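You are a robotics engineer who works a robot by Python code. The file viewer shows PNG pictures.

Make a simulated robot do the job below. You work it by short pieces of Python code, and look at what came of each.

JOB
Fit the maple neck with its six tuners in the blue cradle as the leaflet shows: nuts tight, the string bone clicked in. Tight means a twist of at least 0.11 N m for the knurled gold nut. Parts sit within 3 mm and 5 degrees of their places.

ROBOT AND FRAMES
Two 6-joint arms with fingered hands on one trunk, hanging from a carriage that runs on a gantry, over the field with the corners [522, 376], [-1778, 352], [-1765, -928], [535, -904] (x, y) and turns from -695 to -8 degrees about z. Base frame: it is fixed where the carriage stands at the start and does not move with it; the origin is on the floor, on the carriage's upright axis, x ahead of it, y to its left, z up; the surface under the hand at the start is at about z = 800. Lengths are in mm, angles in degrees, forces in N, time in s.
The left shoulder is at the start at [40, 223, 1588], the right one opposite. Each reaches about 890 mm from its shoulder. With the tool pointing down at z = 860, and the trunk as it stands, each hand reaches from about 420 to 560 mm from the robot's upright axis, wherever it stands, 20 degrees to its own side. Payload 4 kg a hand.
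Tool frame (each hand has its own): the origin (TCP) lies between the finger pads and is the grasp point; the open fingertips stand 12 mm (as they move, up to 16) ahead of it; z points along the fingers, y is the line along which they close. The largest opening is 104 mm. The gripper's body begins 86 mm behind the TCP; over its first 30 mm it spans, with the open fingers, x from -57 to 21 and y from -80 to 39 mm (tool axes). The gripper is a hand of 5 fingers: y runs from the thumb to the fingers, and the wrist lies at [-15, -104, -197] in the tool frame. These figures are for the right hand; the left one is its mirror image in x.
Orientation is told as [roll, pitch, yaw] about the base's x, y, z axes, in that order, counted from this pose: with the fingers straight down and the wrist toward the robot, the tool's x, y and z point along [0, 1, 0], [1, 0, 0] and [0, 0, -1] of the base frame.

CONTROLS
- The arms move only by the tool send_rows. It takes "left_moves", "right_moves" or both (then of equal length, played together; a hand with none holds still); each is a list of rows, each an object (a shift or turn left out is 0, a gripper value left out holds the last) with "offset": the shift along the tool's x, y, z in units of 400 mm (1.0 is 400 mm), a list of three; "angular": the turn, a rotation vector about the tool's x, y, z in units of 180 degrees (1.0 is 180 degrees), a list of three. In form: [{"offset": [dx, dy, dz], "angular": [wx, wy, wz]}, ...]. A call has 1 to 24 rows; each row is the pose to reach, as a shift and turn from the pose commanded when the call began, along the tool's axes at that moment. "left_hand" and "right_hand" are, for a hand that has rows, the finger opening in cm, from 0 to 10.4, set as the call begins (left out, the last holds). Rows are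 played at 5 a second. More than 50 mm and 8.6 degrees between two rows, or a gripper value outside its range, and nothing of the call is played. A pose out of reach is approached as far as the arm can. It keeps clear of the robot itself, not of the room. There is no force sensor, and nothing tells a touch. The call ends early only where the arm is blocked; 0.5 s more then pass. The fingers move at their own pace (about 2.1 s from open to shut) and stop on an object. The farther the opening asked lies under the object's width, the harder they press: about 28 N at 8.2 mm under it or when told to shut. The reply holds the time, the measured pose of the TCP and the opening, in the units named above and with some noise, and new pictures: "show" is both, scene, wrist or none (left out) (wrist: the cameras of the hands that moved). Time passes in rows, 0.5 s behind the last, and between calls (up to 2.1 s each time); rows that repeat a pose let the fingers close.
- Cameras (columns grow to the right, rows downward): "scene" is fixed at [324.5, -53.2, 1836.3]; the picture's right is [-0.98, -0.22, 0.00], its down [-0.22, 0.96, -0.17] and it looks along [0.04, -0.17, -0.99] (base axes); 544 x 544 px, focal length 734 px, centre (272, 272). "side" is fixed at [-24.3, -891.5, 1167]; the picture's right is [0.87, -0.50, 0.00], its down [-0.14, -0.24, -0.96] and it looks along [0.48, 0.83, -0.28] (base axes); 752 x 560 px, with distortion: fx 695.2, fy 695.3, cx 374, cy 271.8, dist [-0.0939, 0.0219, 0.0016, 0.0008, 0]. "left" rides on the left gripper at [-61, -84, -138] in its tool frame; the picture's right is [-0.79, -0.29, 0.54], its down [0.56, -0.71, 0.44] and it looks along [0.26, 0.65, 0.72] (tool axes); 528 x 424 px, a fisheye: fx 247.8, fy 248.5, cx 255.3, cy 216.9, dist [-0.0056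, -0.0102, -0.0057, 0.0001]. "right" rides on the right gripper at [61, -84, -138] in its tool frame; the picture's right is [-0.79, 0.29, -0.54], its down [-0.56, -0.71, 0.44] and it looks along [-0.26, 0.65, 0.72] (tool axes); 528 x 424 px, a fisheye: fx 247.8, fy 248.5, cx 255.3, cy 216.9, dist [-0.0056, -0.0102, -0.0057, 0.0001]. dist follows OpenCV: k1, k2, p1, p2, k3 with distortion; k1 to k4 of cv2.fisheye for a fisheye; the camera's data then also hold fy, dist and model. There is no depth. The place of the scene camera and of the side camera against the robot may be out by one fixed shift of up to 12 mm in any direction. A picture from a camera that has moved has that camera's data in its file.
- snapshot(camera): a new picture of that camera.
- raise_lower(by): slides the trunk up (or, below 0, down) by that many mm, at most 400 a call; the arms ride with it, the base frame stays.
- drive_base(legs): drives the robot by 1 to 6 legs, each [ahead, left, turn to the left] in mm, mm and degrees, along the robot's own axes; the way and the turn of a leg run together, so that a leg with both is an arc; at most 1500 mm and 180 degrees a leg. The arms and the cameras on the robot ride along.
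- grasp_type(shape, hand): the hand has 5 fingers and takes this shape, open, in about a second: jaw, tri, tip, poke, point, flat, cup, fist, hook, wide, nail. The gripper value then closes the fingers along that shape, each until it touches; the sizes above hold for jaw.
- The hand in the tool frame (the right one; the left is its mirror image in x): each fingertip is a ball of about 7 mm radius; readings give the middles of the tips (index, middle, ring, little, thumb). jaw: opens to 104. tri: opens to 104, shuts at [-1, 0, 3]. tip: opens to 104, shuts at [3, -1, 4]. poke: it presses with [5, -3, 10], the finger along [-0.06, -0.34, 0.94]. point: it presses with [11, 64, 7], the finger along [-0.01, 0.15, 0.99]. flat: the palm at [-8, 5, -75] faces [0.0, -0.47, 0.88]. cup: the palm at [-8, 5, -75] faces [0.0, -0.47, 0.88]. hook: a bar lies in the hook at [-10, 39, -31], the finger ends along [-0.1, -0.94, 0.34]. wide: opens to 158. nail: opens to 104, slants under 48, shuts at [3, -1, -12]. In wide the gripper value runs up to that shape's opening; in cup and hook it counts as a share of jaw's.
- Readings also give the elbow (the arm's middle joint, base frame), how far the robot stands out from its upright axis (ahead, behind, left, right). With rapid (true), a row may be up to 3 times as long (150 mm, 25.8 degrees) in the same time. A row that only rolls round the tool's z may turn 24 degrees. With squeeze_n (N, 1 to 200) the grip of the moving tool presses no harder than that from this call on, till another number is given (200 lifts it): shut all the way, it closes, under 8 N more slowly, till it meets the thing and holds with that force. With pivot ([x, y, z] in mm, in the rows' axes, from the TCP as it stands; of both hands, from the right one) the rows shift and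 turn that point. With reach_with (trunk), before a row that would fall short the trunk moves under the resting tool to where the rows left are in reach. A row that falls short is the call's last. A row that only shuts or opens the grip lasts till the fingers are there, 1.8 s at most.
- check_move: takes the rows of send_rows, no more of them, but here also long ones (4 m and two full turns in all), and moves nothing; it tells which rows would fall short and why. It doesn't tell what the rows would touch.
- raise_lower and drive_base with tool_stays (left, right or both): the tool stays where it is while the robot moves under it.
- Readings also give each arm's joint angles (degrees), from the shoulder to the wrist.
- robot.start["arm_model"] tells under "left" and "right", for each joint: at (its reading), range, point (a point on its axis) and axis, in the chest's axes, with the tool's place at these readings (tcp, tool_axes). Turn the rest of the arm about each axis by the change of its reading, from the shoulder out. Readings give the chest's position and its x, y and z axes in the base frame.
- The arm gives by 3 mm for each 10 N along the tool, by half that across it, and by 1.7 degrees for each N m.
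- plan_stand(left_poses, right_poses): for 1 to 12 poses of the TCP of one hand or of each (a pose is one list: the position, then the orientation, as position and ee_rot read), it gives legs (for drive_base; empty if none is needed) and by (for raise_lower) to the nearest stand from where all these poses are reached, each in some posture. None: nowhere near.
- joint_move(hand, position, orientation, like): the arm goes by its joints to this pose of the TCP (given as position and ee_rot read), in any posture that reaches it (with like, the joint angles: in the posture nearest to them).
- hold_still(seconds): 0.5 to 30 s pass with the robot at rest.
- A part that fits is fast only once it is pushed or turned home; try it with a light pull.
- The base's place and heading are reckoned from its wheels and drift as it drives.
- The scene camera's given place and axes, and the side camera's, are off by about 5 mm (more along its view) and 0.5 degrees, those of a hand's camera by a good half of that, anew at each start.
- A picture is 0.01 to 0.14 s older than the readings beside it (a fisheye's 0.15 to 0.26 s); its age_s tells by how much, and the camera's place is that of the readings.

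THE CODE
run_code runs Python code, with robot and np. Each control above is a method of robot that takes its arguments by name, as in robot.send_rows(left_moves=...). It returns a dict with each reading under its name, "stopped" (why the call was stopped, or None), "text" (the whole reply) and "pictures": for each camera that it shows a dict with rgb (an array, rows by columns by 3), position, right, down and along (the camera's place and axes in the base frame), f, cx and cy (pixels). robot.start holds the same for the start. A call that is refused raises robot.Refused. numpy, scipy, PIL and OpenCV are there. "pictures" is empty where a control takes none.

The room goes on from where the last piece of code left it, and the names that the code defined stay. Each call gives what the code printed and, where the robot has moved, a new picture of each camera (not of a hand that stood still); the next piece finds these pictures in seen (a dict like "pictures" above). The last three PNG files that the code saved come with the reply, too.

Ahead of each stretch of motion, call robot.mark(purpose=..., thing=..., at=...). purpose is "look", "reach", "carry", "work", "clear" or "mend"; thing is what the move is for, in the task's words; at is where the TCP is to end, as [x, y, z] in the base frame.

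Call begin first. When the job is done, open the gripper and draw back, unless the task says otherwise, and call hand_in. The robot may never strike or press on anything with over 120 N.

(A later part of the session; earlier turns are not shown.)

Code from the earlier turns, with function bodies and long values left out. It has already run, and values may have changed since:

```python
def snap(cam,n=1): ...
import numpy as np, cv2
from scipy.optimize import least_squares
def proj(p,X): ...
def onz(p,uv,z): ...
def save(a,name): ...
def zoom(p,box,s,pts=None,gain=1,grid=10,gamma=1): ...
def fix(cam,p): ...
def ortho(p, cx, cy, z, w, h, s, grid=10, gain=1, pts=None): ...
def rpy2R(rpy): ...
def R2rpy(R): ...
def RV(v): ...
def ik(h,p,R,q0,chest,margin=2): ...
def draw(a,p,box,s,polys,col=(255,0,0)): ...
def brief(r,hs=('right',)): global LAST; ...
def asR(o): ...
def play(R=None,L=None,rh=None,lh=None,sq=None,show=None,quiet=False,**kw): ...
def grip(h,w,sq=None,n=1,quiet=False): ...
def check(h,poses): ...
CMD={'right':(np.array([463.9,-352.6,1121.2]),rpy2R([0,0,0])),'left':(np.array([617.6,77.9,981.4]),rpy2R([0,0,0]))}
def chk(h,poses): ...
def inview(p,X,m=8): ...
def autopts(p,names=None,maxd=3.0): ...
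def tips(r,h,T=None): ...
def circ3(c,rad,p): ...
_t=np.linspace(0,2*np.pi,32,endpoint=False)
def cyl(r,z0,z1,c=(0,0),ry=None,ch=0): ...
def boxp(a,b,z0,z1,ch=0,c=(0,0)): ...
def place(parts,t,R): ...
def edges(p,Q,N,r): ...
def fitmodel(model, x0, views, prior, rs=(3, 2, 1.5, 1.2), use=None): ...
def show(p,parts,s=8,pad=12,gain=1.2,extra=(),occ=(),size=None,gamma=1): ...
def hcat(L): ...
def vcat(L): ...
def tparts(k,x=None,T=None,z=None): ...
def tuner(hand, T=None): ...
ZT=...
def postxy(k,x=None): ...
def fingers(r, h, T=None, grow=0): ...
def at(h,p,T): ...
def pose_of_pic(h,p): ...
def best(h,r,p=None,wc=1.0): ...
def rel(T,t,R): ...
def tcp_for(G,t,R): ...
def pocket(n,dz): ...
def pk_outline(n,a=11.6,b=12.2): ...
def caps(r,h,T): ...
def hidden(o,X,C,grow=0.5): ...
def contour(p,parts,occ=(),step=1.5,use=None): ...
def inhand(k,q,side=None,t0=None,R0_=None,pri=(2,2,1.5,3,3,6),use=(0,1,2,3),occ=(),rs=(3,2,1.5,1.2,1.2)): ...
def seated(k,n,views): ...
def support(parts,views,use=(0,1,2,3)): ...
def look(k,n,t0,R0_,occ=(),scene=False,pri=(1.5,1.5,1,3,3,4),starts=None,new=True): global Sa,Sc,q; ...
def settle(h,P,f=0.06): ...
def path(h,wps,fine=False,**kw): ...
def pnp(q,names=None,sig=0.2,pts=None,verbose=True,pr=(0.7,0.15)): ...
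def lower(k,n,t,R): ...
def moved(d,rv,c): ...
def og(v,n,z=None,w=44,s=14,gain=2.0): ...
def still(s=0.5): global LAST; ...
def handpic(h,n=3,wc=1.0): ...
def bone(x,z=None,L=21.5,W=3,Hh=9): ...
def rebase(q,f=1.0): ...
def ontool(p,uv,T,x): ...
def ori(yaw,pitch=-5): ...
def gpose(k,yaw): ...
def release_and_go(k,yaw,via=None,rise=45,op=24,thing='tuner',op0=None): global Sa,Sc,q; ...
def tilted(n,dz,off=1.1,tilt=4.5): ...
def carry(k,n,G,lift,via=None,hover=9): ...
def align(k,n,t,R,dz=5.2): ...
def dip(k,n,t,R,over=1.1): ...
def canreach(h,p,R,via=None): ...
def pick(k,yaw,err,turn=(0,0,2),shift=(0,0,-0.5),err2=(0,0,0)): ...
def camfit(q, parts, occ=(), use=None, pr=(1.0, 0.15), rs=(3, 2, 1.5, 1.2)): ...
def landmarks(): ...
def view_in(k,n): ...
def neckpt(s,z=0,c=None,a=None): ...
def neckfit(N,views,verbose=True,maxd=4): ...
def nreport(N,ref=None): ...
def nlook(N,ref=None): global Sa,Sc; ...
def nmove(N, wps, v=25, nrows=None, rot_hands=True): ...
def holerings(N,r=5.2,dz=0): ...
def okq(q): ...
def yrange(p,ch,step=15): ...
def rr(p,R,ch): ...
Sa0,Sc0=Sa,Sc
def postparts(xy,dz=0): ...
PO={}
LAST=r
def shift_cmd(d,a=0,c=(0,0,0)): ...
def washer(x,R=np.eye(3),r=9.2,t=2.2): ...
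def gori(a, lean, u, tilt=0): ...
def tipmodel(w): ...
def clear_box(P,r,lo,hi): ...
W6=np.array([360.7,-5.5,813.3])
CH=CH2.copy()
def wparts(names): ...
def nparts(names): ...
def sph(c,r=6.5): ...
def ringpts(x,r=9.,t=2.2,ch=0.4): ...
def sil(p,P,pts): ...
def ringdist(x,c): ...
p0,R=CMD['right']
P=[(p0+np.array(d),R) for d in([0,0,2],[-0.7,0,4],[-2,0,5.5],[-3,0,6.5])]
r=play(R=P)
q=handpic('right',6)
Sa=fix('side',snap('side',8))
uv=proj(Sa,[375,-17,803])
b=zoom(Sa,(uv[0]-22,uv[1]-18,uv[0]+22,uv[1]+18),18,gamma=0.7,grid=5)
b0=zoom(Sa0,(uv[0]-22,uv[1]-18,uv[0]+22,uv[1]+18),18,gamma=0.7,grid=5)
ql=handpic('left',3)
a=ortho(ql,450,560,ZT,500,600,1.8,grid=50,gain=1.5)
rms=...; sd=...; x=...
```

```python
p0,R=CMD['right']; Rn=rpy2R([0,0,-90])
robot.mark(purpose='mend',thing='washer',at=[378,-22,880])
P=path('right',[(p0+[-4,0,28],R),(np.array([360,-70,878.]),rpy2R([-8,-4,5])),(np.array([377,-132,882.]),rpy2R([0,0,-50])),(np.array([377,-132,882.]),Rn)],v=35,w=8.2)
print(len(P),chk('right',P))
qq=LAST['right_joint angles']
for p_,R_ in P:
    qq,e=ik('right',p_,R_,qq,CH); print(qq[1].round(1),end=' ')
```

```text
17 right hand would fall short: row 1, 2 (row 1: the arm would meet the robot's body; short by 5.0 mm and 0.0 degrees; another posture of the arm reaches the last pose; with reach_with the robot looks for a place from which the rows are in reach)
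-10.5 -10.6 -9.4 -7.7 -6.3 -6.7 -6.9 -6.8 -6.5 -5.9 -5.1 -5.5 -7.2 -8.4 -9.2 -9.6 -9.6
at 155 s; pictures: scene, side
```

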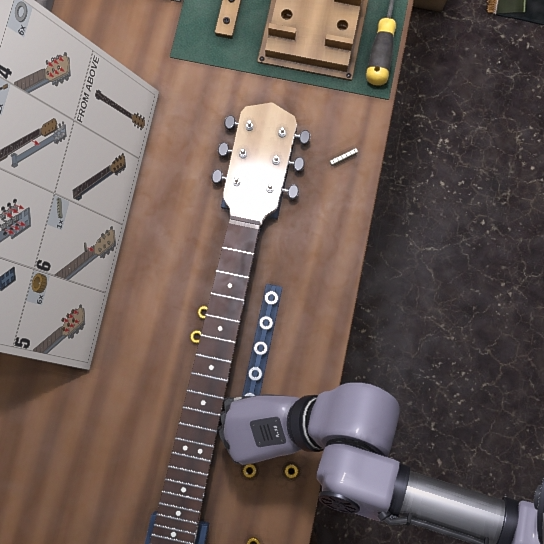

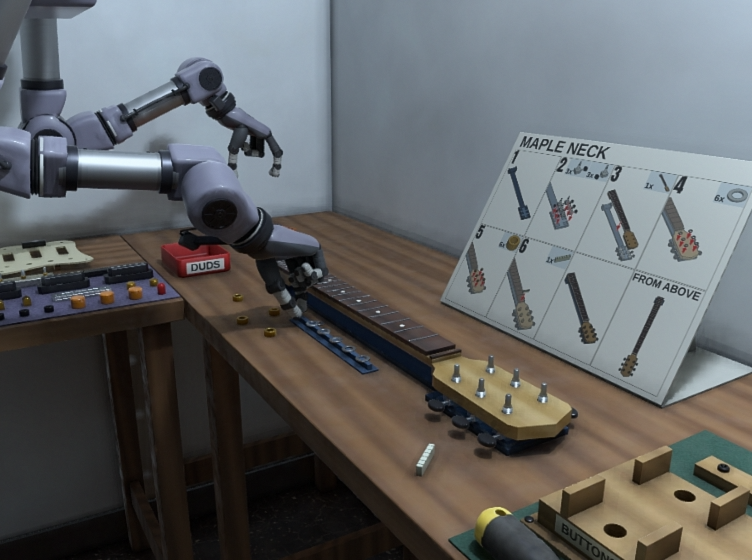

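```python
P=path('right',[(p0+[-2,-14,28],R),(np.array([360,-75,878.]),rpy2R([-8,-4,5])),(np.array([377,-138,882.]),rpy2R([0,0,-50])),(np.array([377,-138,882.]),Rn)],v=35,w=8.2)
c=chk('right',P); print(len(P),c)
assert c.startswith('every')
r=play(R=P,rh=28,sq=5)
r=robot.grasp_type(shape='nail',hand='right'); brief(r); print(r['right_fingertips'])
q=handpic('right',3); Sa=fix('side',snap('side',4)); Sc=fix('scene',snap('scene',3))
uv=proj(Sa,CMD['right'][0]); save(zoom(Sa,(uv[0]-60,uv[1]-80,uv[0]+60,uv[1]+30),8,gamma=0.7),'b.png')
```

```text
17 every row is in reach
t 158.7 stopped None chest [61.3, 196.9, 1389.8]
  right [ 377.3 -137.2  883.7] [0.1, -0.1, -89.6] w 28.1 | meas-cmd [0.3 0.8 1.7] [-0.1 -0.1  0.4] q [-12.5, -8.5, 0.0, 106.7, -45.4, -91.3, 85.3]
t 159.6 stopped None chest [61.4, 196.9, 1389.8]
  right [ 377.3 -137.1  883.9] [0.0, -0.1, -89.5] w 99.1 | meas-cmd [0.3 0.9 1.9] [-0.1 -0.   0.5] q [-12.5, -8.5, 0.0, 106.8, -45.4, -91.3, 85.2]
[[11.0, 58.4, 3.1], [-10.2, -2.6, -47.2], [-25.6, -7.0, -55.3], [-41.8, -10.5, -61.7], [0.4, -58.3, 1.7]]
at 160 s; pictures: scene, right, side, b.png
```

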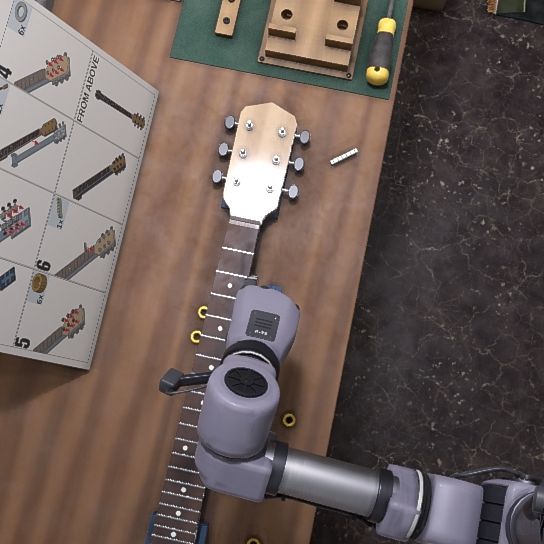

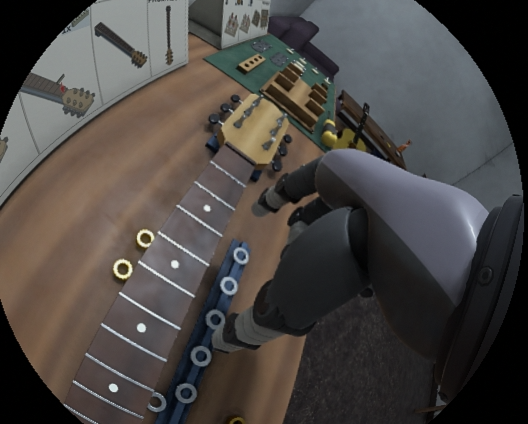

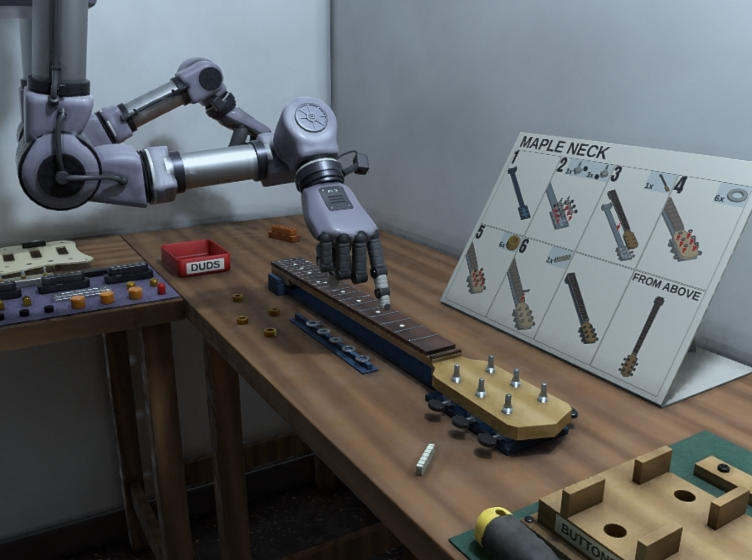

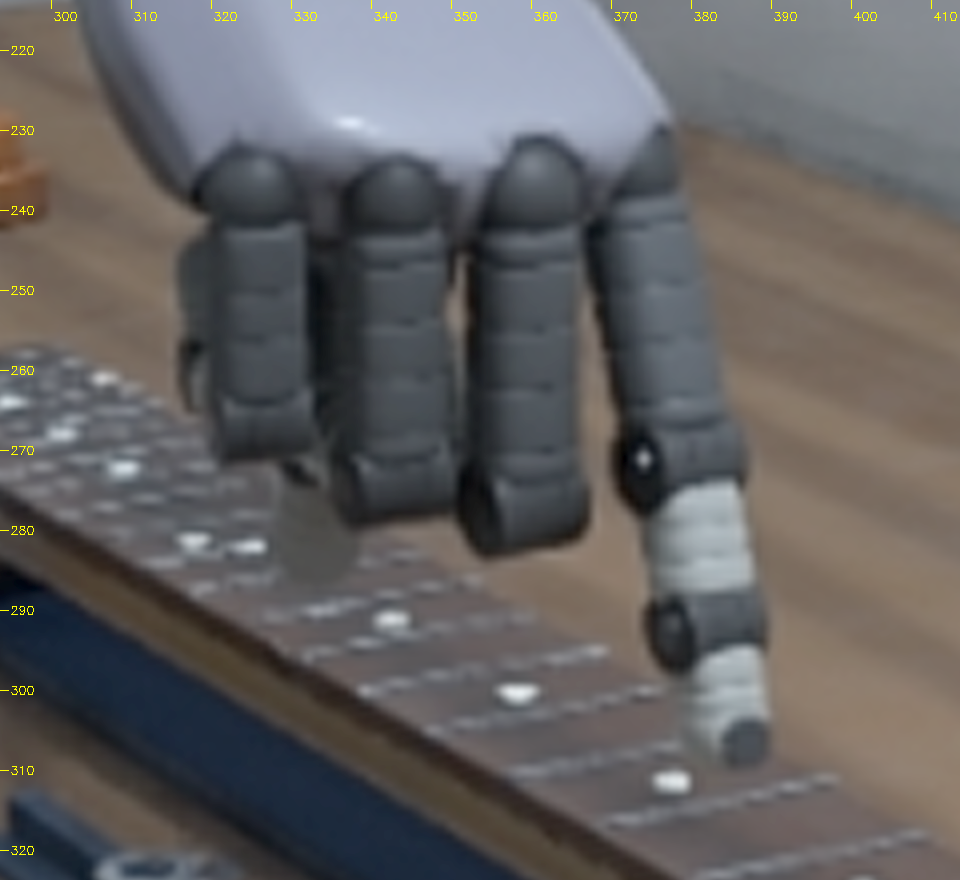

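```python
q2=pnp(q,['d']); Q1=q2; Sa1=Sa
print(CMD['right'][0])
neckocc=[boxp(25.5,100,832,846,c=(419.6,-20))]
x,sd,rms=fitmodel(lambda x:[cyl(9,ZT,ZT+2.2,x[:2],ch=0.3)],[381,-22],[(Sa,wparts(['w5','w4'])),(q2,neckocc)],[3,3],rs=(3,2,1.5,1.2)); print(x,sd,rms)
WD=x.copy(); pp=[cyl(9,ZT,ZT+2.2,x[:2],ch=0.3)]
save(hcat([show(Sa,pp,s=20,size=30,gamma=0.7),show(q2,pp,s=14,size=50,gamma=0.8,extra=[np.c_[x[0]+5.1*np.cos(_t),x[1]+5.1*np.sin(_t),0*_t+ZT+2.2]])]),'a.png')
save(ortho(q2,390,-100,813,240,150,5,gain=1.3),'b.png')
```

```text
pnp 4 [-0.81 -0.18 -1.35 -0.07  0.05  0.03] rms 0.09 tcp-cmd [-0.1   0.45 -0.18]
[ 377. -138.  882.]
[378.64 -21.53] [0.14 0.14] 0.5516607649639867
at 160 s; pictures: a.png, b.png
```

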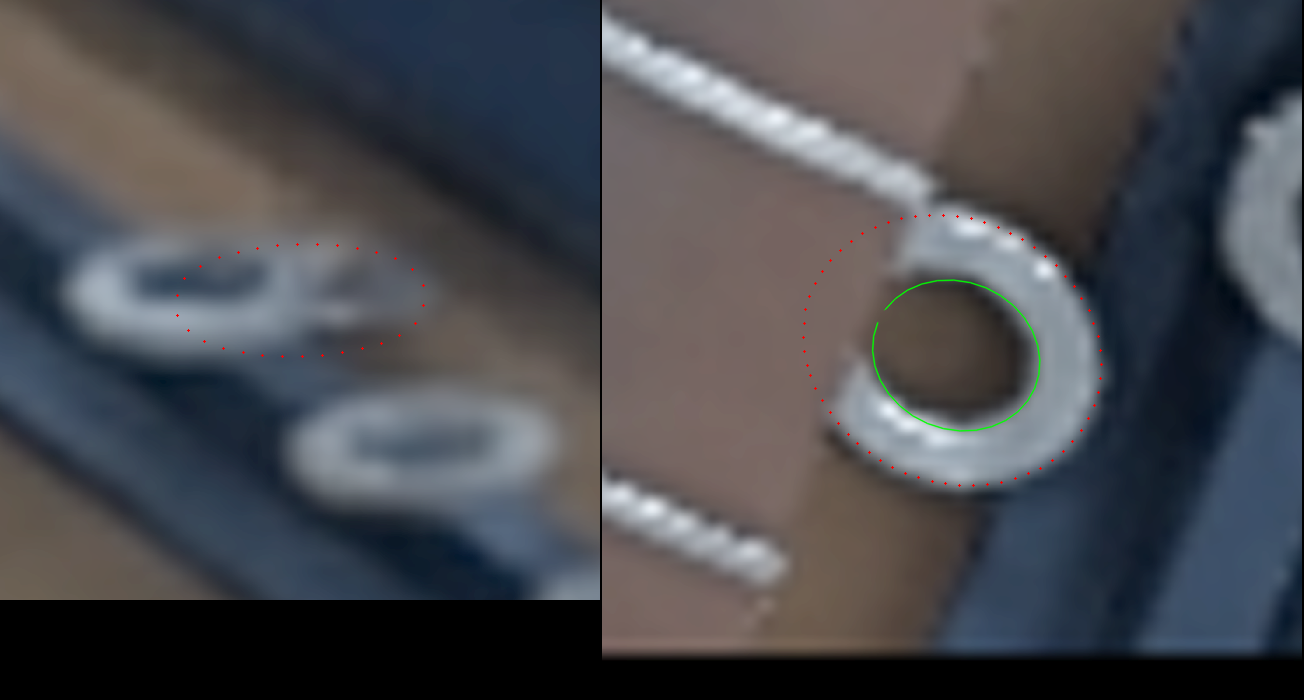

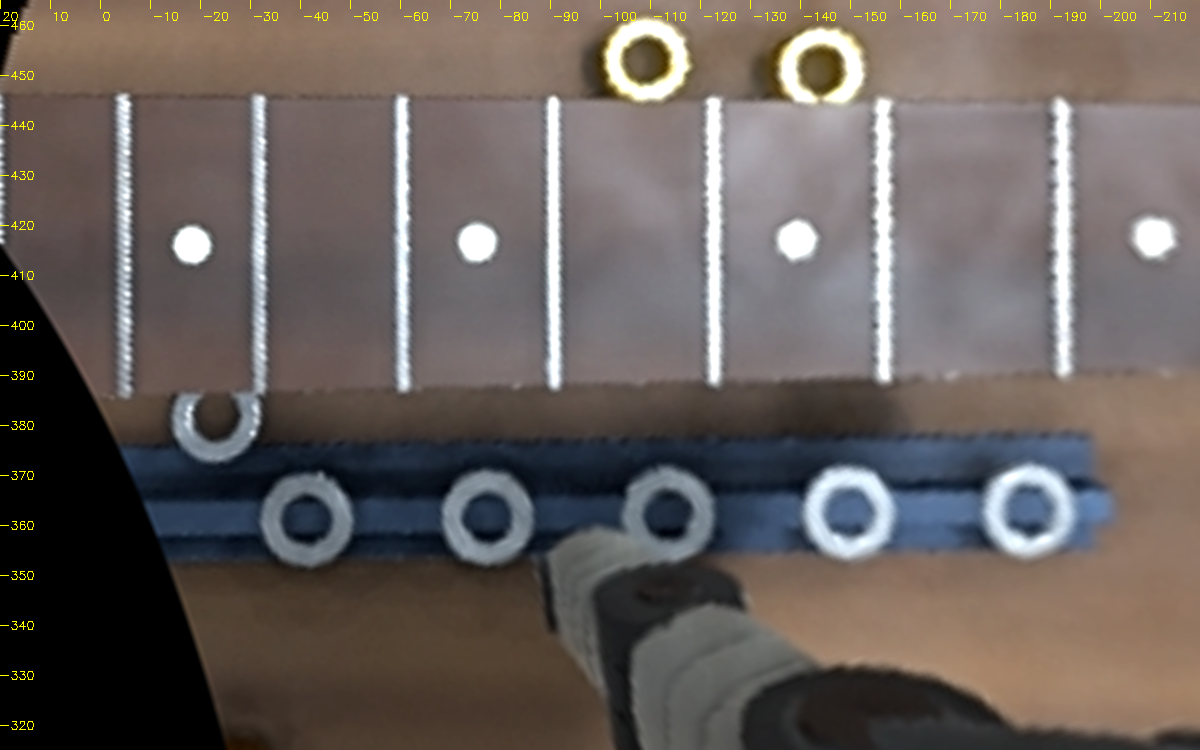

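```python
mw=lambda x:[cyl(9,-1.1,1.1,ch=0.3)@RV([0,8,0]).T+[x[0],x[1],ZT+2.35]]
x,sd,rms=fitmodel(mw,[379,-22],[(Sa,wparts(['w5','w4'])),(q2,neckocc)],[3,3],rs=(2,1.5,1.2)); print(x,sd,rms); WD=x.copy()
r=robot.drive_base(legs=[[0,110,0]]); LAST=r
print(r['stopped'],r['chest position'],r['robot x, y, heading'],r['right_position'],r['left_position'])
d=np.array(r['right_position'])-np.array([377.3,-137.15,883.8]); d2=np.array(r['chest position'])-[61.35,196.9,1389.8]; print(d,d2)
shift_cmd([(d[0]+d2[0])/2,(d[1]+d2[1])/2,0]); CH=np.array(r['chest position'])
p0,R=CMD['right']
P=path('right',[(np.array([375.5,-22.5,850]),R)],n=7); print(chk('right',P))
r=play(R=P,rh=28); print(r['right_fingertips'])
q=handpic('right',3); Sa=fix('side',snap('side',4)); q2=pnp(q,['d'])
uv=proj(Sa,CMD['right'][0]); save(zoom(Sa,(uv[0]-50,uv[1]-60,uv[0]+50,uv[1]+40),9,gamma=0.7),'b.png')
save(zoom(q2,(170,160,340,340),6,gamma=0.7),'a.png')
```

```text
[379.19 -21.78] [0.14 0.14] 0.30936300949521445
None [60.8, 311.4, 1389.7] [62.0, 311.7, 0.1] [378.5, -24.8, 884.1] [481.3, 598.1, 951.5]
[  1.2  112.35   0.3 ] [ -0.55 114.5   -0.1 ]
every row is in reach
t 163.1 stopped None chest [60.5, 311.2, 1389.4]
  right [376.4 -22.  853.5] [0.0, -0.1, -89.5] w 28.6 | meas-cmd [0.9 0.5 3.5] [-0.1 -0.   0.5] q [-13.2, -8.3, 0.0, 101.7, -45.2, -87.2, 89.2]
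[[7.7, 19.1, -11.3], [-11.1, -3.4, -48.7], [-25.6, -7.0, -55.3], [-41.8, -10.5, -61.7], [0.5, -22.1, -12.1]]
pnp 7 [-1.33  0.46 -0.55 -0.17  0.03  0.11] rms 0.09 tcp-cmd [-0.71  0.81  1.34]
at 163 s; pictures: scene, right, left, side, b.png, a.png
```

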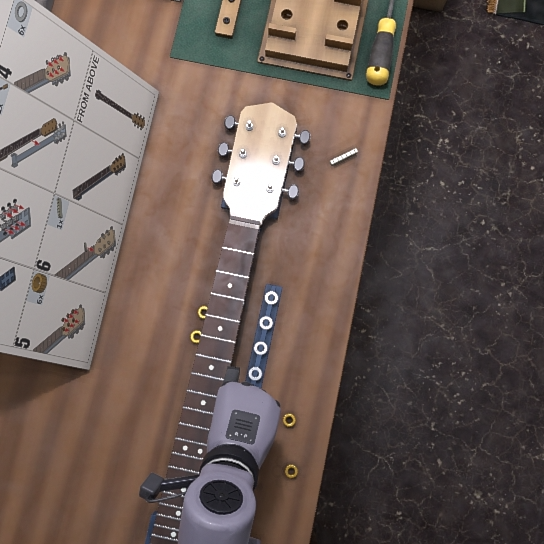

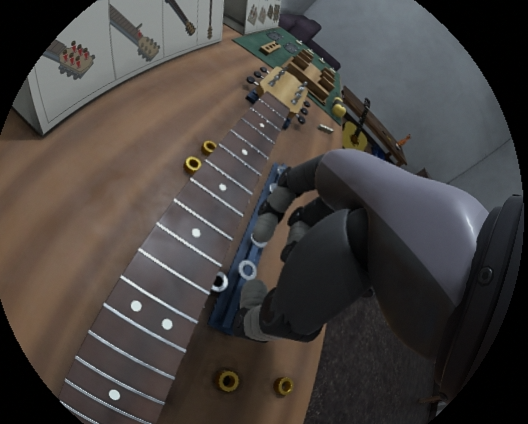

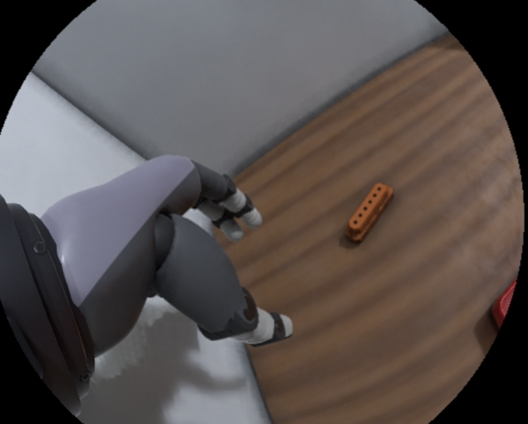

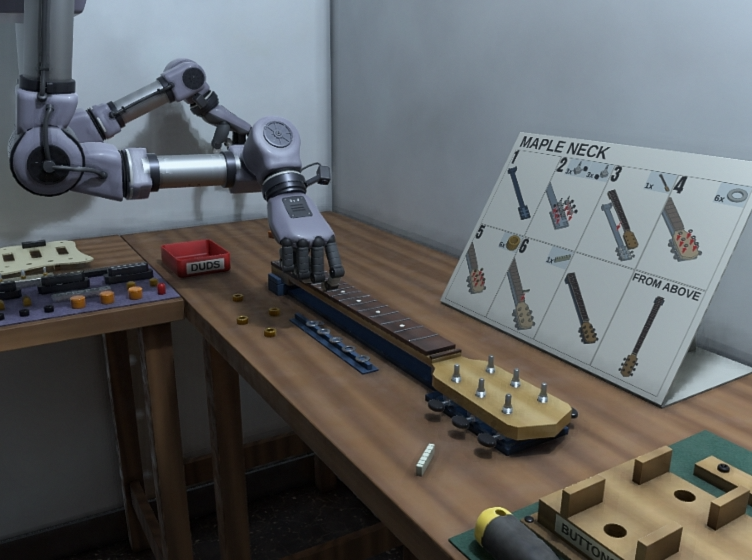

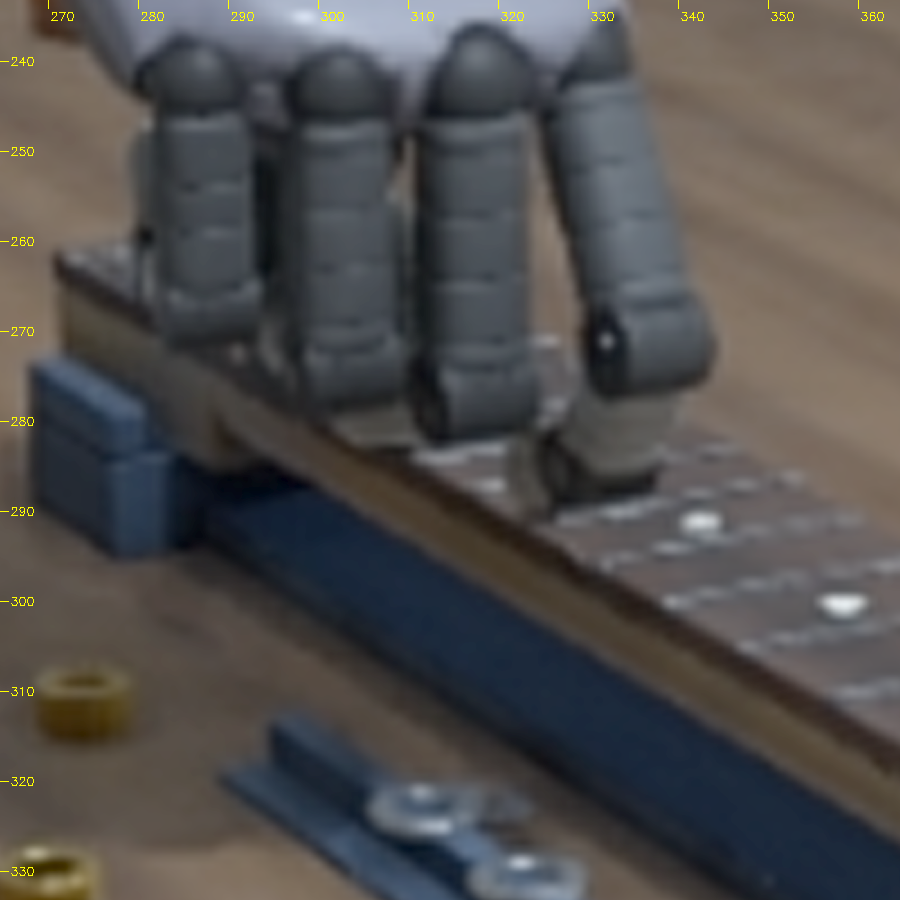

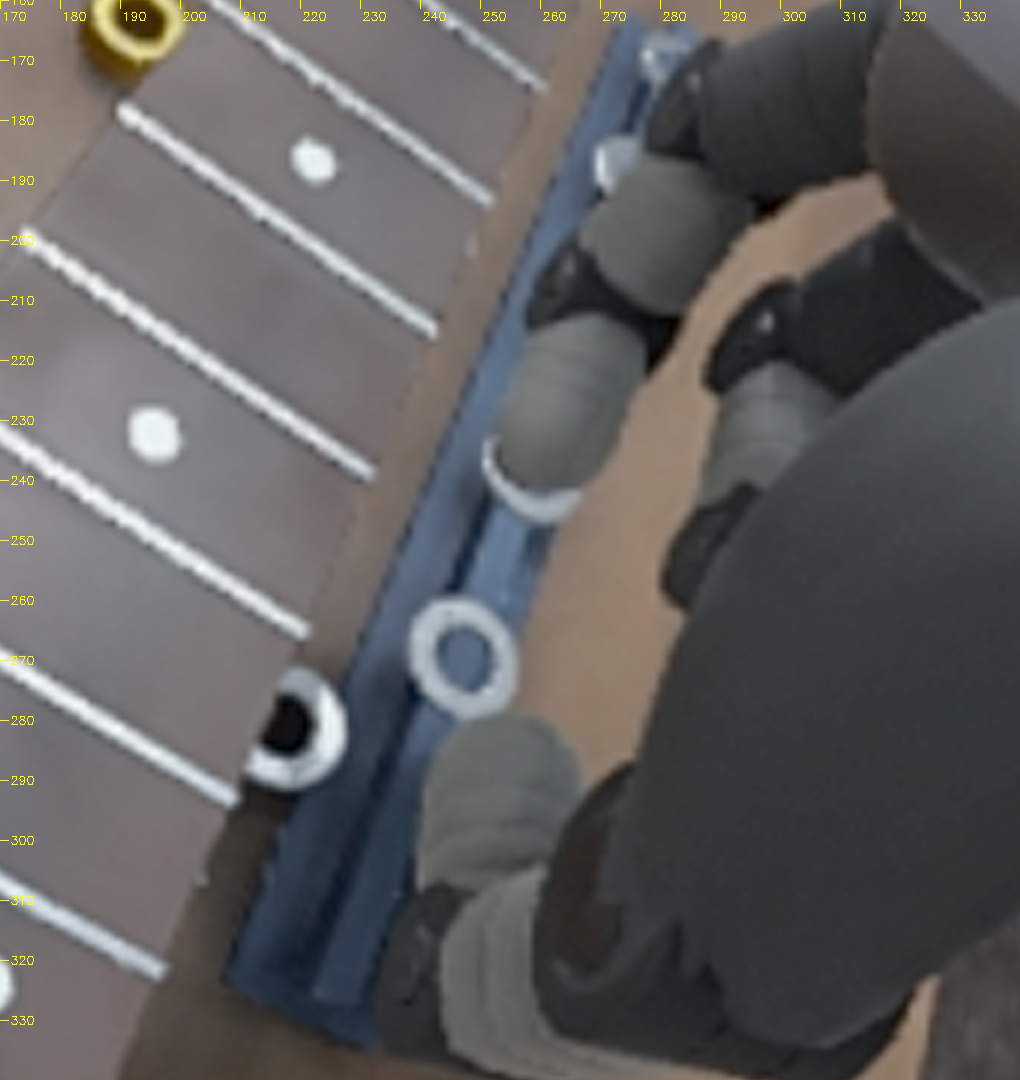

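```python
rebase(q2)
cn=np.array([4.1,-1.5,-11.7])
Rn=RV([0,-3,0])@rpy2R([0,0,-98.5]); print(R2rpy(Rn))
tg=np.array([WD[0]+0.4,WD[1],ZT+7+6-1.5])-Rn@cn; print(tg)
robot.mark(purpose='mend',thing='washer',at=(tg-[0,0,6]).tolist())
P=settle('right',path('right',[(tg+[0,0,28],Rn,16),(tg,Rn,10)],w=6)); print(len(P),chk('right',P))
r=play(R=P)
q=handpic('right',3); Sa=fix('side',snap('side',6)); q2=pnp(q,['d'])
tp=tips(LAST,'right',q2['T']); print(tp[[0,4]],(tp[0]+tp[4])/2)
pp=mw(WD)+[sph(tp[0]),sph(tp[4],7.5)]
save(hcat([show(q2,pp,s=7,size=110,gamma=0.7),show(Sa,pp,s=12,size=64,gamma=0.7)]),'a.png')
```

```text
[  2.97   0.44 -98.49]
[375.93 -22.66 801.25]
7 every row is in reach
t 165.0 stopped None chest [60.5, 311.2, 1389.4]
  right [377.6 -21.3 802.8] [3.1, 0.5, -97.9] w 28.2 | meas-cmd [1.67 1.36 1.55] [ 0.04 -0.14  0.59] q [-11.8, -7.1, 0.0, 91.2, -43.9, -83.6, 104.3]
pnp 6 [-0.92 -0.03 -1.79 -0.15  0.01  0.09] rms 0.09 tcp-cmd [ 0.16  0.53 -0.37]
[[380.26 -43.17 813.15]
 [379.3   -0.03 813.92]] [379.78 -21.6  813.54]
at 165 s; pictures: scene, right, side, a.png
```

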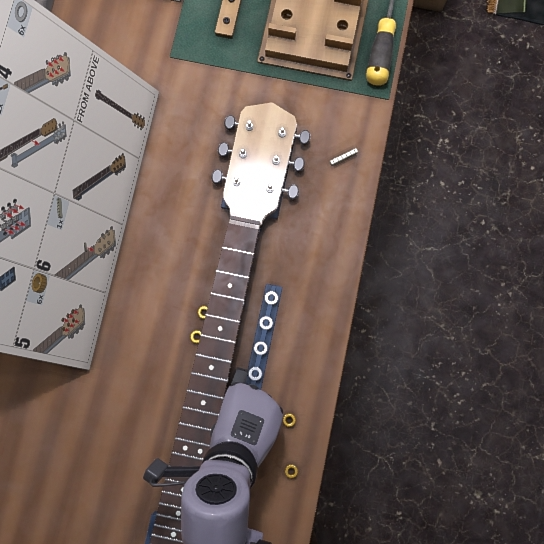

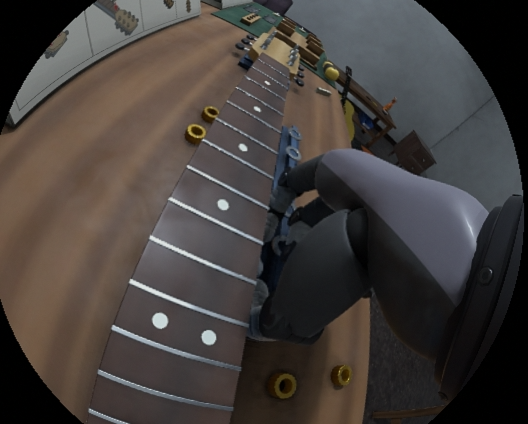

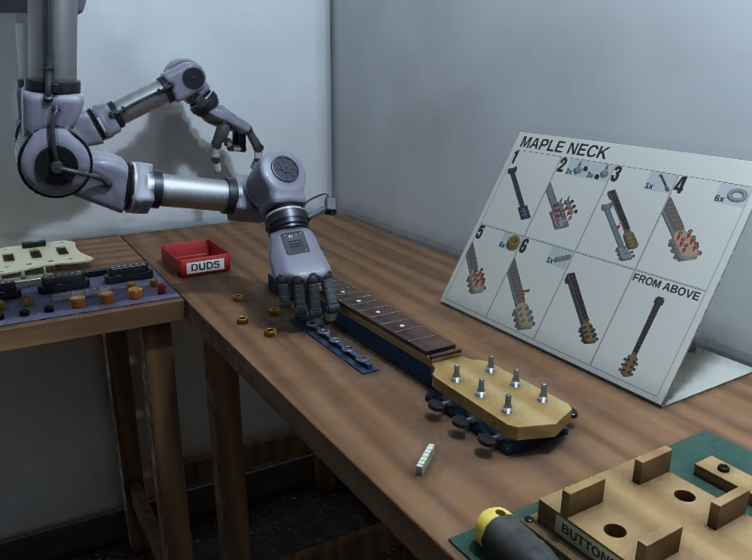

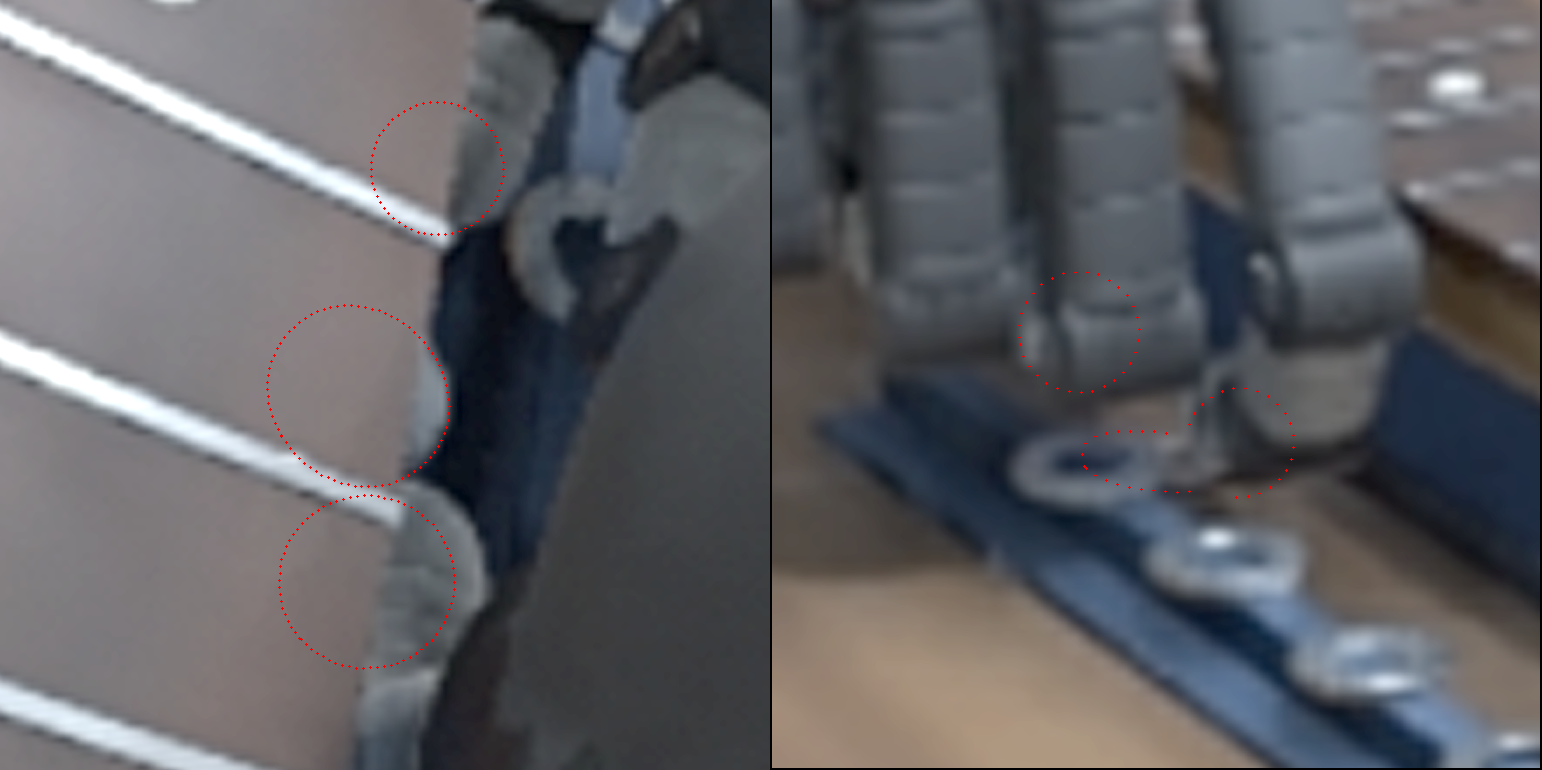

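```python
p0,R=CMD['right']
r=play(R=[(p0+[0,0,-3],R),(p0+[0,0,-5.5],R),(p0+[0,0,-6.7],R)]); print(r['right_fingertips'])
r=grip('right',0,sq=5); print(r['right_fingertips'])
q=handpic('right',3); Sa=fix('side',snap('side',6)); q2=pnp(q,['d'])
tp=tips(LAST,'right',q2['T']); print(tp[[0,4]],(tp[0]+tp[4])/2)
pp=mw(WD)+[sph(tp[0]),sph(tp[4],7.5)]
save(hcat([show(q2,pp,s=7,size=110,gamma=0.7),show(Sa,pp,s=12,size=64,gamma=0.7)]),'a.png')
```

```text
t 165.8 stopped None chest [60.5, 311.2, 1389.4]
  right [376.5 -22.8 796.6] [3.1, 0.6, -97.8] w 28.2 | meas-cmd [ 0.57 -0.14  2.05] [ 0.14 -0.15  0.69] q [-11.6, -6.9, 0.0, 89.8, -43.9, -82.6, 105.2]
[[7.7, 20.2, -12.0], [-10.9, -4.1, -46.9], [-25.8, -7.0, -54.7], [-42.1, -10.4, -60.6], [0.8, -22.4, -12.9]]
t 167.5 stopped None chest [60.5, 311.1, 1389.4]
  right [376.8 -23.2 796.7] [3.1, 0.6, -97.9] w 9.8 | meas-cmd [ 0.87 -0.54  2.15] [ 0.14 -0.15  0.59] q [-11.6, -6.9, 0.0, 89.8, -43.8, -82.7, 105.2]
[[7.0, 10.0, -11.6], [-10.1, -3.4, -51.4], [-25.9, -6.4, -59.8], [-41.6, -10.3, -65.2], [0.4, -16.3, -13.5]]
pnp 6 [-0.48  0.3  -1.03 -0.13  0.01  0.15] rms 0.12 tcp-cmd [ 0.26  0.34 -0.21]
[[381.12 -33.17 806.23]
 [378.13  -6.21 807.93]] [379.62 -19.69 807.08]
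at 168 s; pictures: scene, right, side, a.png
```

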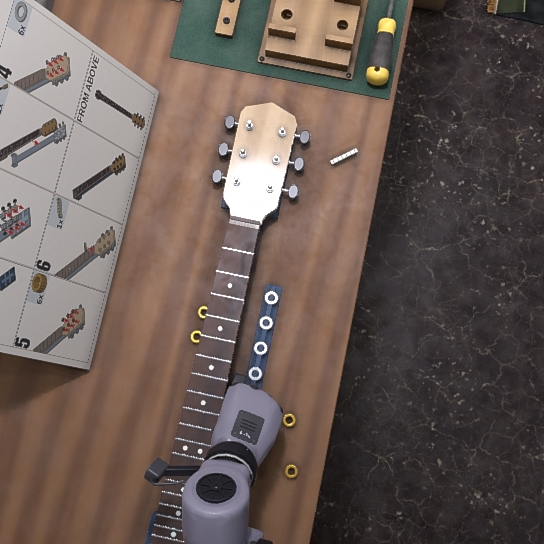

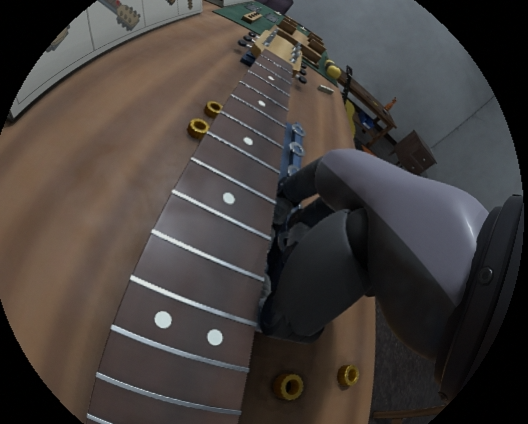

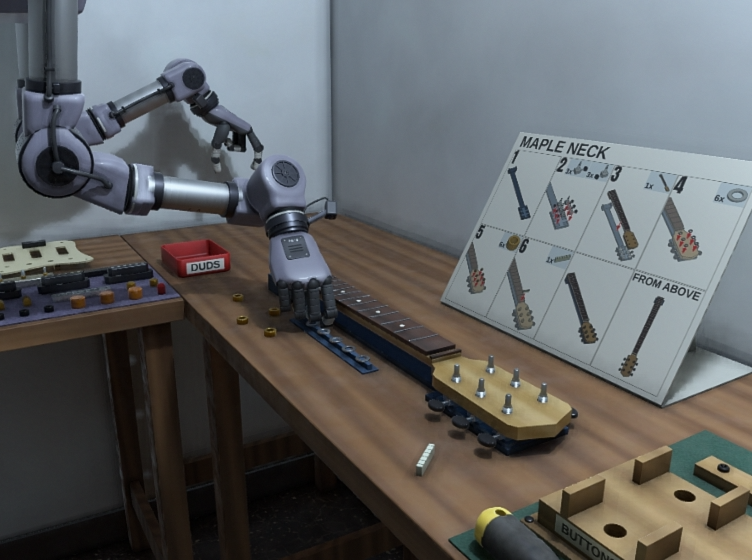

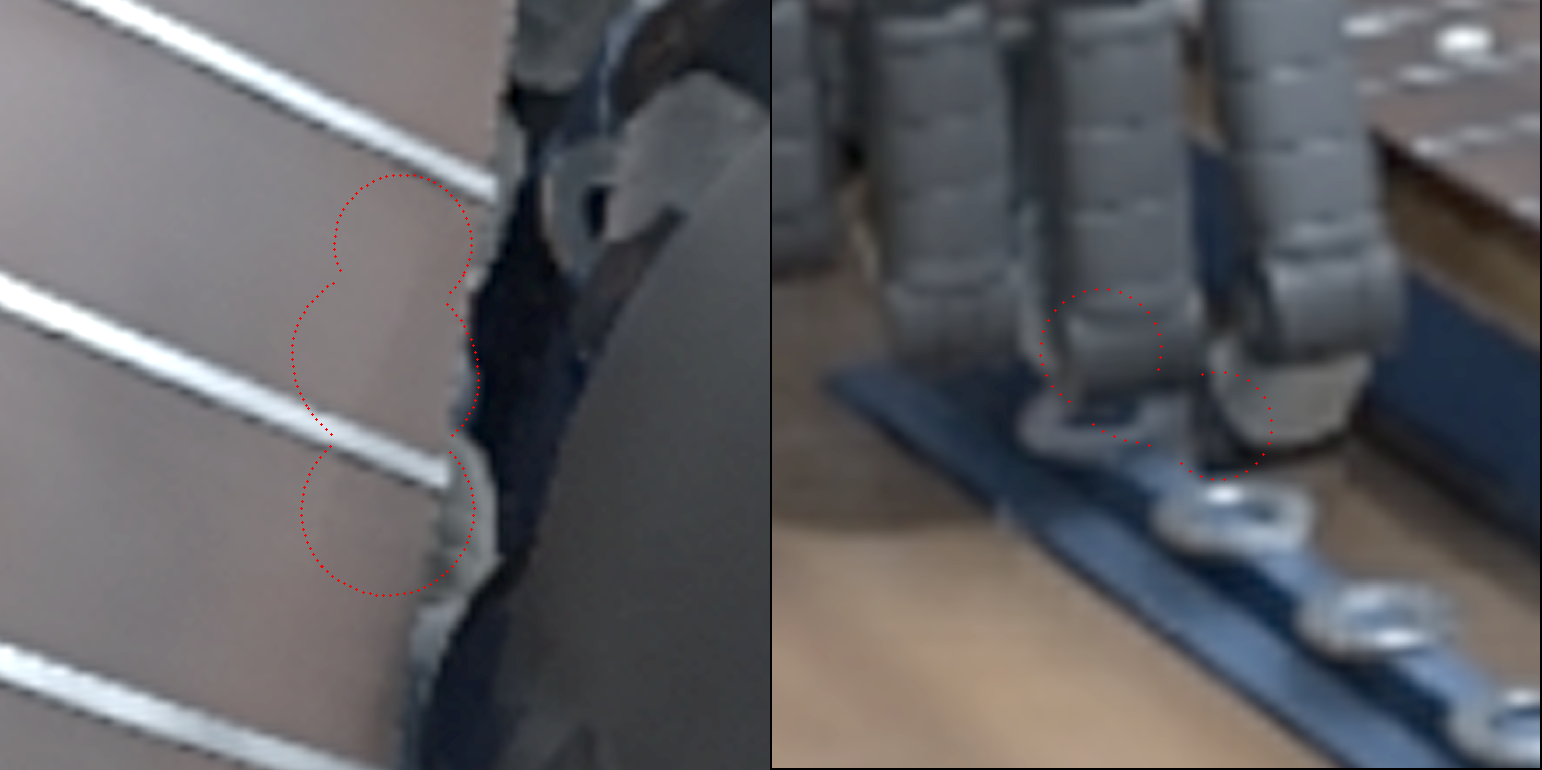

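```python
p0,R=CMD['right']
robot.mark(purpose='carry',thing='washer',at=(p0+[0,0,56]).tolist())
r=play(R=[(p0+[0,0,z],R) for z in(4,12,20,28,36,44,52,56)]); print(r['right_fingertips'])
q=handpic('right',4); Sa=fix('side',snap('side',6)); q2=pnp(q,['d'])
tp=tips(LAST,'right',q2['T']); print(tp[[0,4]],(tp[0]+tp[4])/2)
pp=[sph(tp[0]),sph(tp[4],7.5)]
save(hcat([show(q2,pp,s=8,size=100,gamma=0.7),show(Sa,pp,s=12,size=64,gamma=0.7)]),'a.png')
```

```text
t 169.5 stopped None chest [60.5, 311.2, 1389.4]
  right [377.1 -24.5 851.3] [3.1, 0.6, -97.9] w 7.9 | meas-cmd [ 1.17 -1.84  0.75] [ 0.14 -0.15  0.59] q [-12.2, -7.8, 0.0, 100.7, -44.2, -90.1, 97.9]
[[7.8, 9.0, -10.5], [-10.2, -3.9, -53.1], [-26.6, -6.1, -61.5], [-42.5, -8.8, -66.2], [0.6, -15.8, -12.1]]
pnp 6 [-0.54 -1.04 -1.84 -0.1   0.04  0.16] rms 0.10 tcp-cmd [ 0.58 -2.45 -0.87]
[[382.42 -35.1  860.51]
 [378.65  -9.54 861.9 ]] [380.54 -22.32 861.2 ]
at 170 s; pictures: scene, right, side, a.png
```

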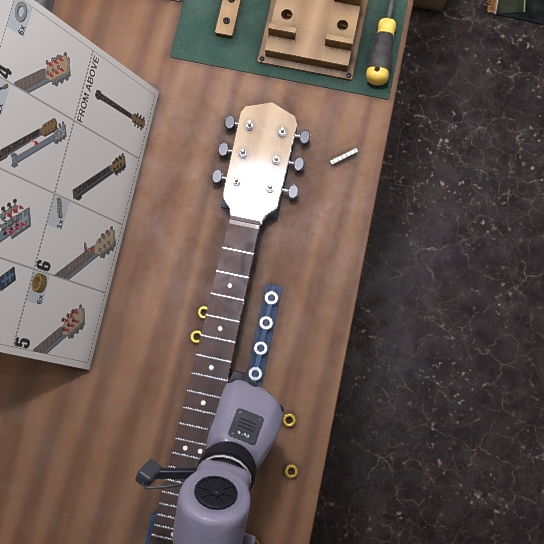

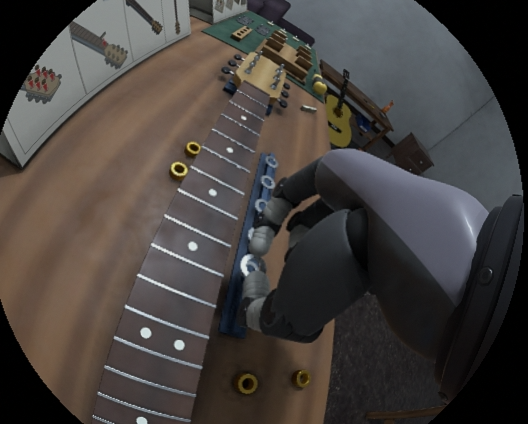

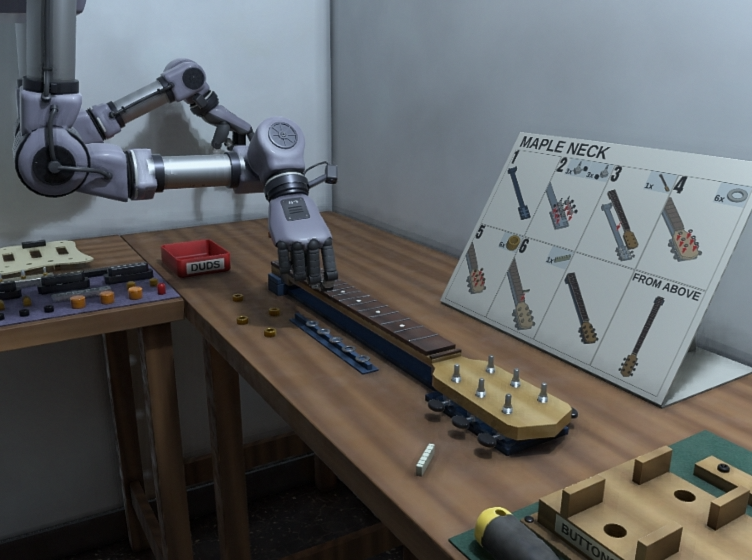

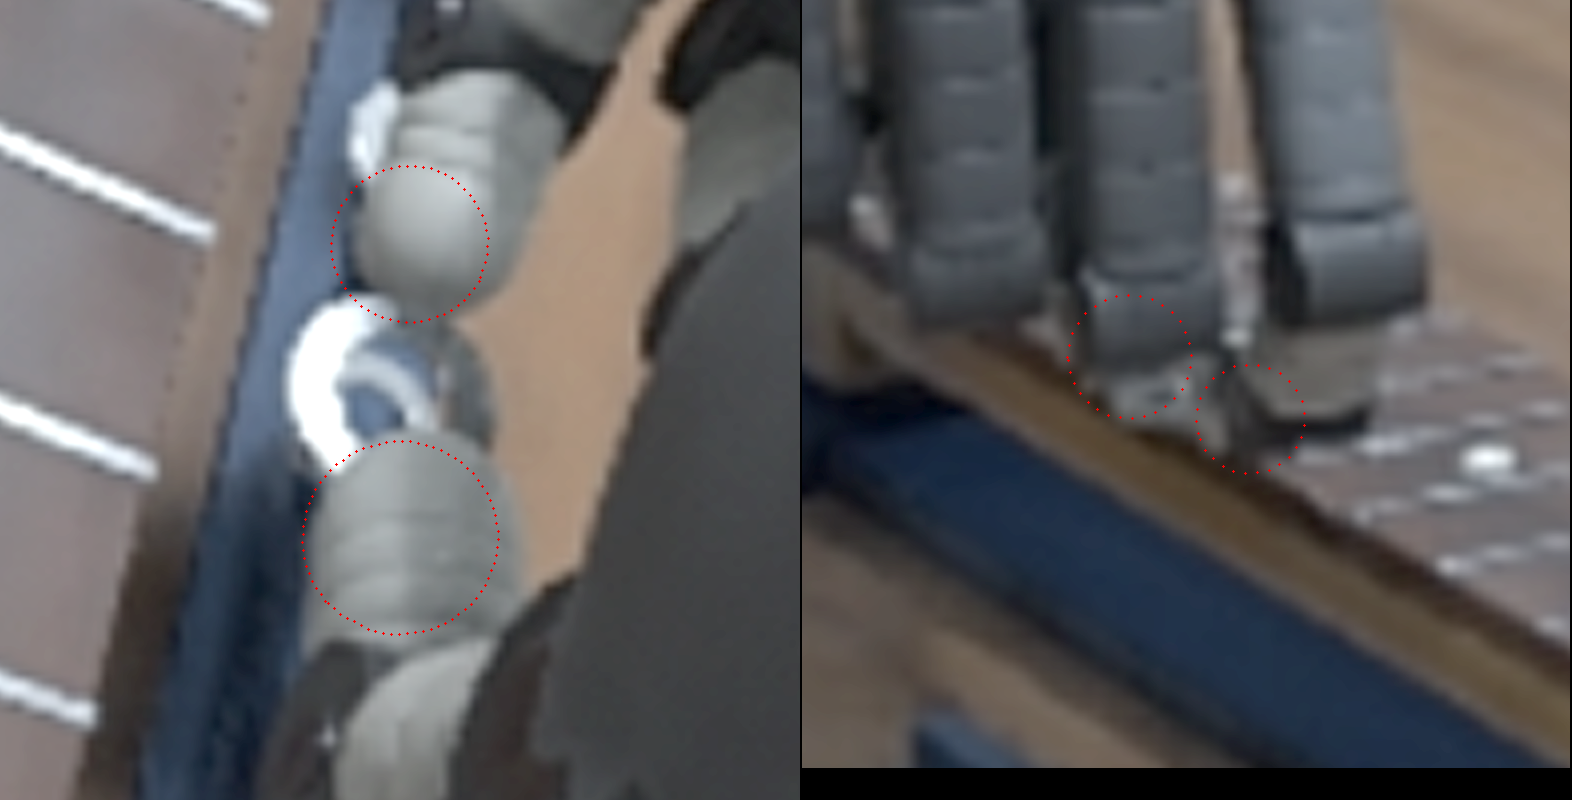

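```python
_u=np.linspace(0,2*np.pi,64,endpoint=False)
def circ(r,z): return np.c_[r*np.cos(_u),r*np.sin(_u),0*_u+z]
def nailcaps(r,T,h='right'):
    p,R=T; F=np.array(r[h+'_fingertips']); i,t=F[0],F[4]
    C=[(i+[-1,1,-1],i+[0,15,-6],7.3),(i+[0,15,-6],i+[1,32,-22],8.5),(i+[1,32,-22],np.array([6,35,-75.]),9),
       (t+[-1,-0.5,-0.5],t+[0,-20,-7],8.6),(t+[0,-20,-7],t+[-3,-27,-38],12),(t+[-3,-27,-38],np.array([-5,-28,-95.]),21),
       (np.array([-10,28,-37.]),F[1]+[0,6,12],9),(np.array([-10,28,-37.]),np.array([-10,30,-80.]),9),(np.array([-31,18,-37.]),F[2]+[0,6,12],9),(np.array([-31,18,-37.]),np.array([-31,25,-80.]),9),(np.array([-49,9,-50.]),F[3],9)]
    return [('c',p+R@a,p+R@b,r_) for a,b,r_ in C]
def ringcurves(p,c,Rw,ro=9.0,ri=5.15,t=2.2,inner=True):
    # silhouette points of a ring: outer rim (upper edge on the far side, lower edge on the near side) and the upper edge of the hole
    v=Rw.T@(p['position']-c); near=(np.cos(_u)*v[0]+np.sin(_u)*v[1])>0; up=np.sign(v[2])
    O=circ(ro,0); O[:,2]=np.where(near,-1,1)*up*(t/2-0.25)
    L=[O]+([circ(ri,up*(t/2-0.1))] if inner else [])
    return [a@Rw.T+c for a in L]
def fitring(views,c0_,R0_=np.eye(3),pri=(1.5,1.5,1.5,10,10),rs=(3,2,1.5,1.2),ro=9.0,ri=5.15,t=2.2,extra=None):
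    x=np.zeros(5); pri=np.array(pri,float); pose=lambda x:(c0_+x[:3],RV([x[3],x[4],0])@R0_)
    for r_ in rs:
        D=[]
        for p,occ,inner in views:
            Cs=ringcurves(p,*pose(x),ro,ri,t,inner); X=np.vstack(Cs); U=[proj(p,a) for a in Cs]
            c,Rw=pose(x); Tn=np.vstack([(lambda u:np.roll(u,-1,0)-np.roll(u,1,0))(proj(p,circ(rr,0)@Rw.T+c)) for rr in(ro,ri)[:len(Cs)]]); N=np.c_[Tn[:,1],-Tn[:,0]]; ln=np.linalg.norm(N,axis=1); N/=ln[:,None]
            ok=~hidden(p['position'],X,occ,grow=0.8) if occ else np.ones(len(X),bool); Q=np.vstack(U)
            if ok.sum()<3: continue
            d,w=edges(p,Q[ok],N[ok],r_*(1 if p.get('model')=='fisheye' else 0.7)); D.append((p,inner,ok,Q[ok]+N[ok]*d[:,None],N[ok],w*np.sqrt(np.minimum(ln[ok]/3,1))))
        def res(x):
            o=[]
            for p,inner,ok,Qe,N,w in D:
                e=((proj(p,np.vstack(ringcurves(p,*pose(x),ro,ri,t,inner))[ok])-Qe)*N).sum(1)/0.5; o.append(w*np.sign(e)*np.sqrt(np.log1p(e*e)))
            return np.concatenate(o+[x/pri]+([extra(*pose(x))] if extra else []))
        s_=least_squares(res,x,x_scale=pri,max_nfev=30,diff_step=None); x=s_.x
    sd=np.sqrt(np.diag(np.linalg.inv(s_.jac.T@s_.jac)))
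    return pose(x),x,sd,float(np.sqrt(np.mean(s_.fun**2)))
def showring(p,c,Rw,occ=(),s=12,size=50,gamma=0.75,extra=(),**kw):
    uv=proj(p,c); box=(uv[0]-size/2,uv[1]-size/2,uv[0]+size/2+1e-6,uv[1]+size/2+1e-6); a=zoom(p,box,s,grid=0,gamma=gamma)
    X=np.vstack(ringcurves(p,c,Rw,**kw)); ok=~hidden(p['position'],X,occ,grow=0.8) if occ else np.ones(len(X),bool)
    for u,k in zip(proj(p,X),ok): cv2.circle(a,tuple(np.round((u-box[:2])*s).astype(int).tolist()),1,(255,0,0) if k else (0,0,255),-1)
    return draw(a,p,box,s,extra,(0,255,0))
T=q2['T']; occ=nailcaps(LAST,T)
c=(tp[0]+tp[4])/2+[0,0,-4.5]
(cw,Rw),x,sd,rms=fitring([(q2,occ,True)],c,pri=(1.5,1.5,2,10,10)); print(x,sd,rms,'in tool',T[1].T@(cw-T[0]))
save(hcat([showring(q2,cw,Rw,occ,s=16),showring(Sa,cw,Rw,occ,s=20,size=36)]),'a.png')
```

```text
[-1.12 -1.03  0.11  3.81  4.71] [0.55 0.72 1.25 2.78 2.26] 0.5422241428057049 in tool [ 3.01 -2.2  -6.98]
at 170 s; pictures: a.png
```

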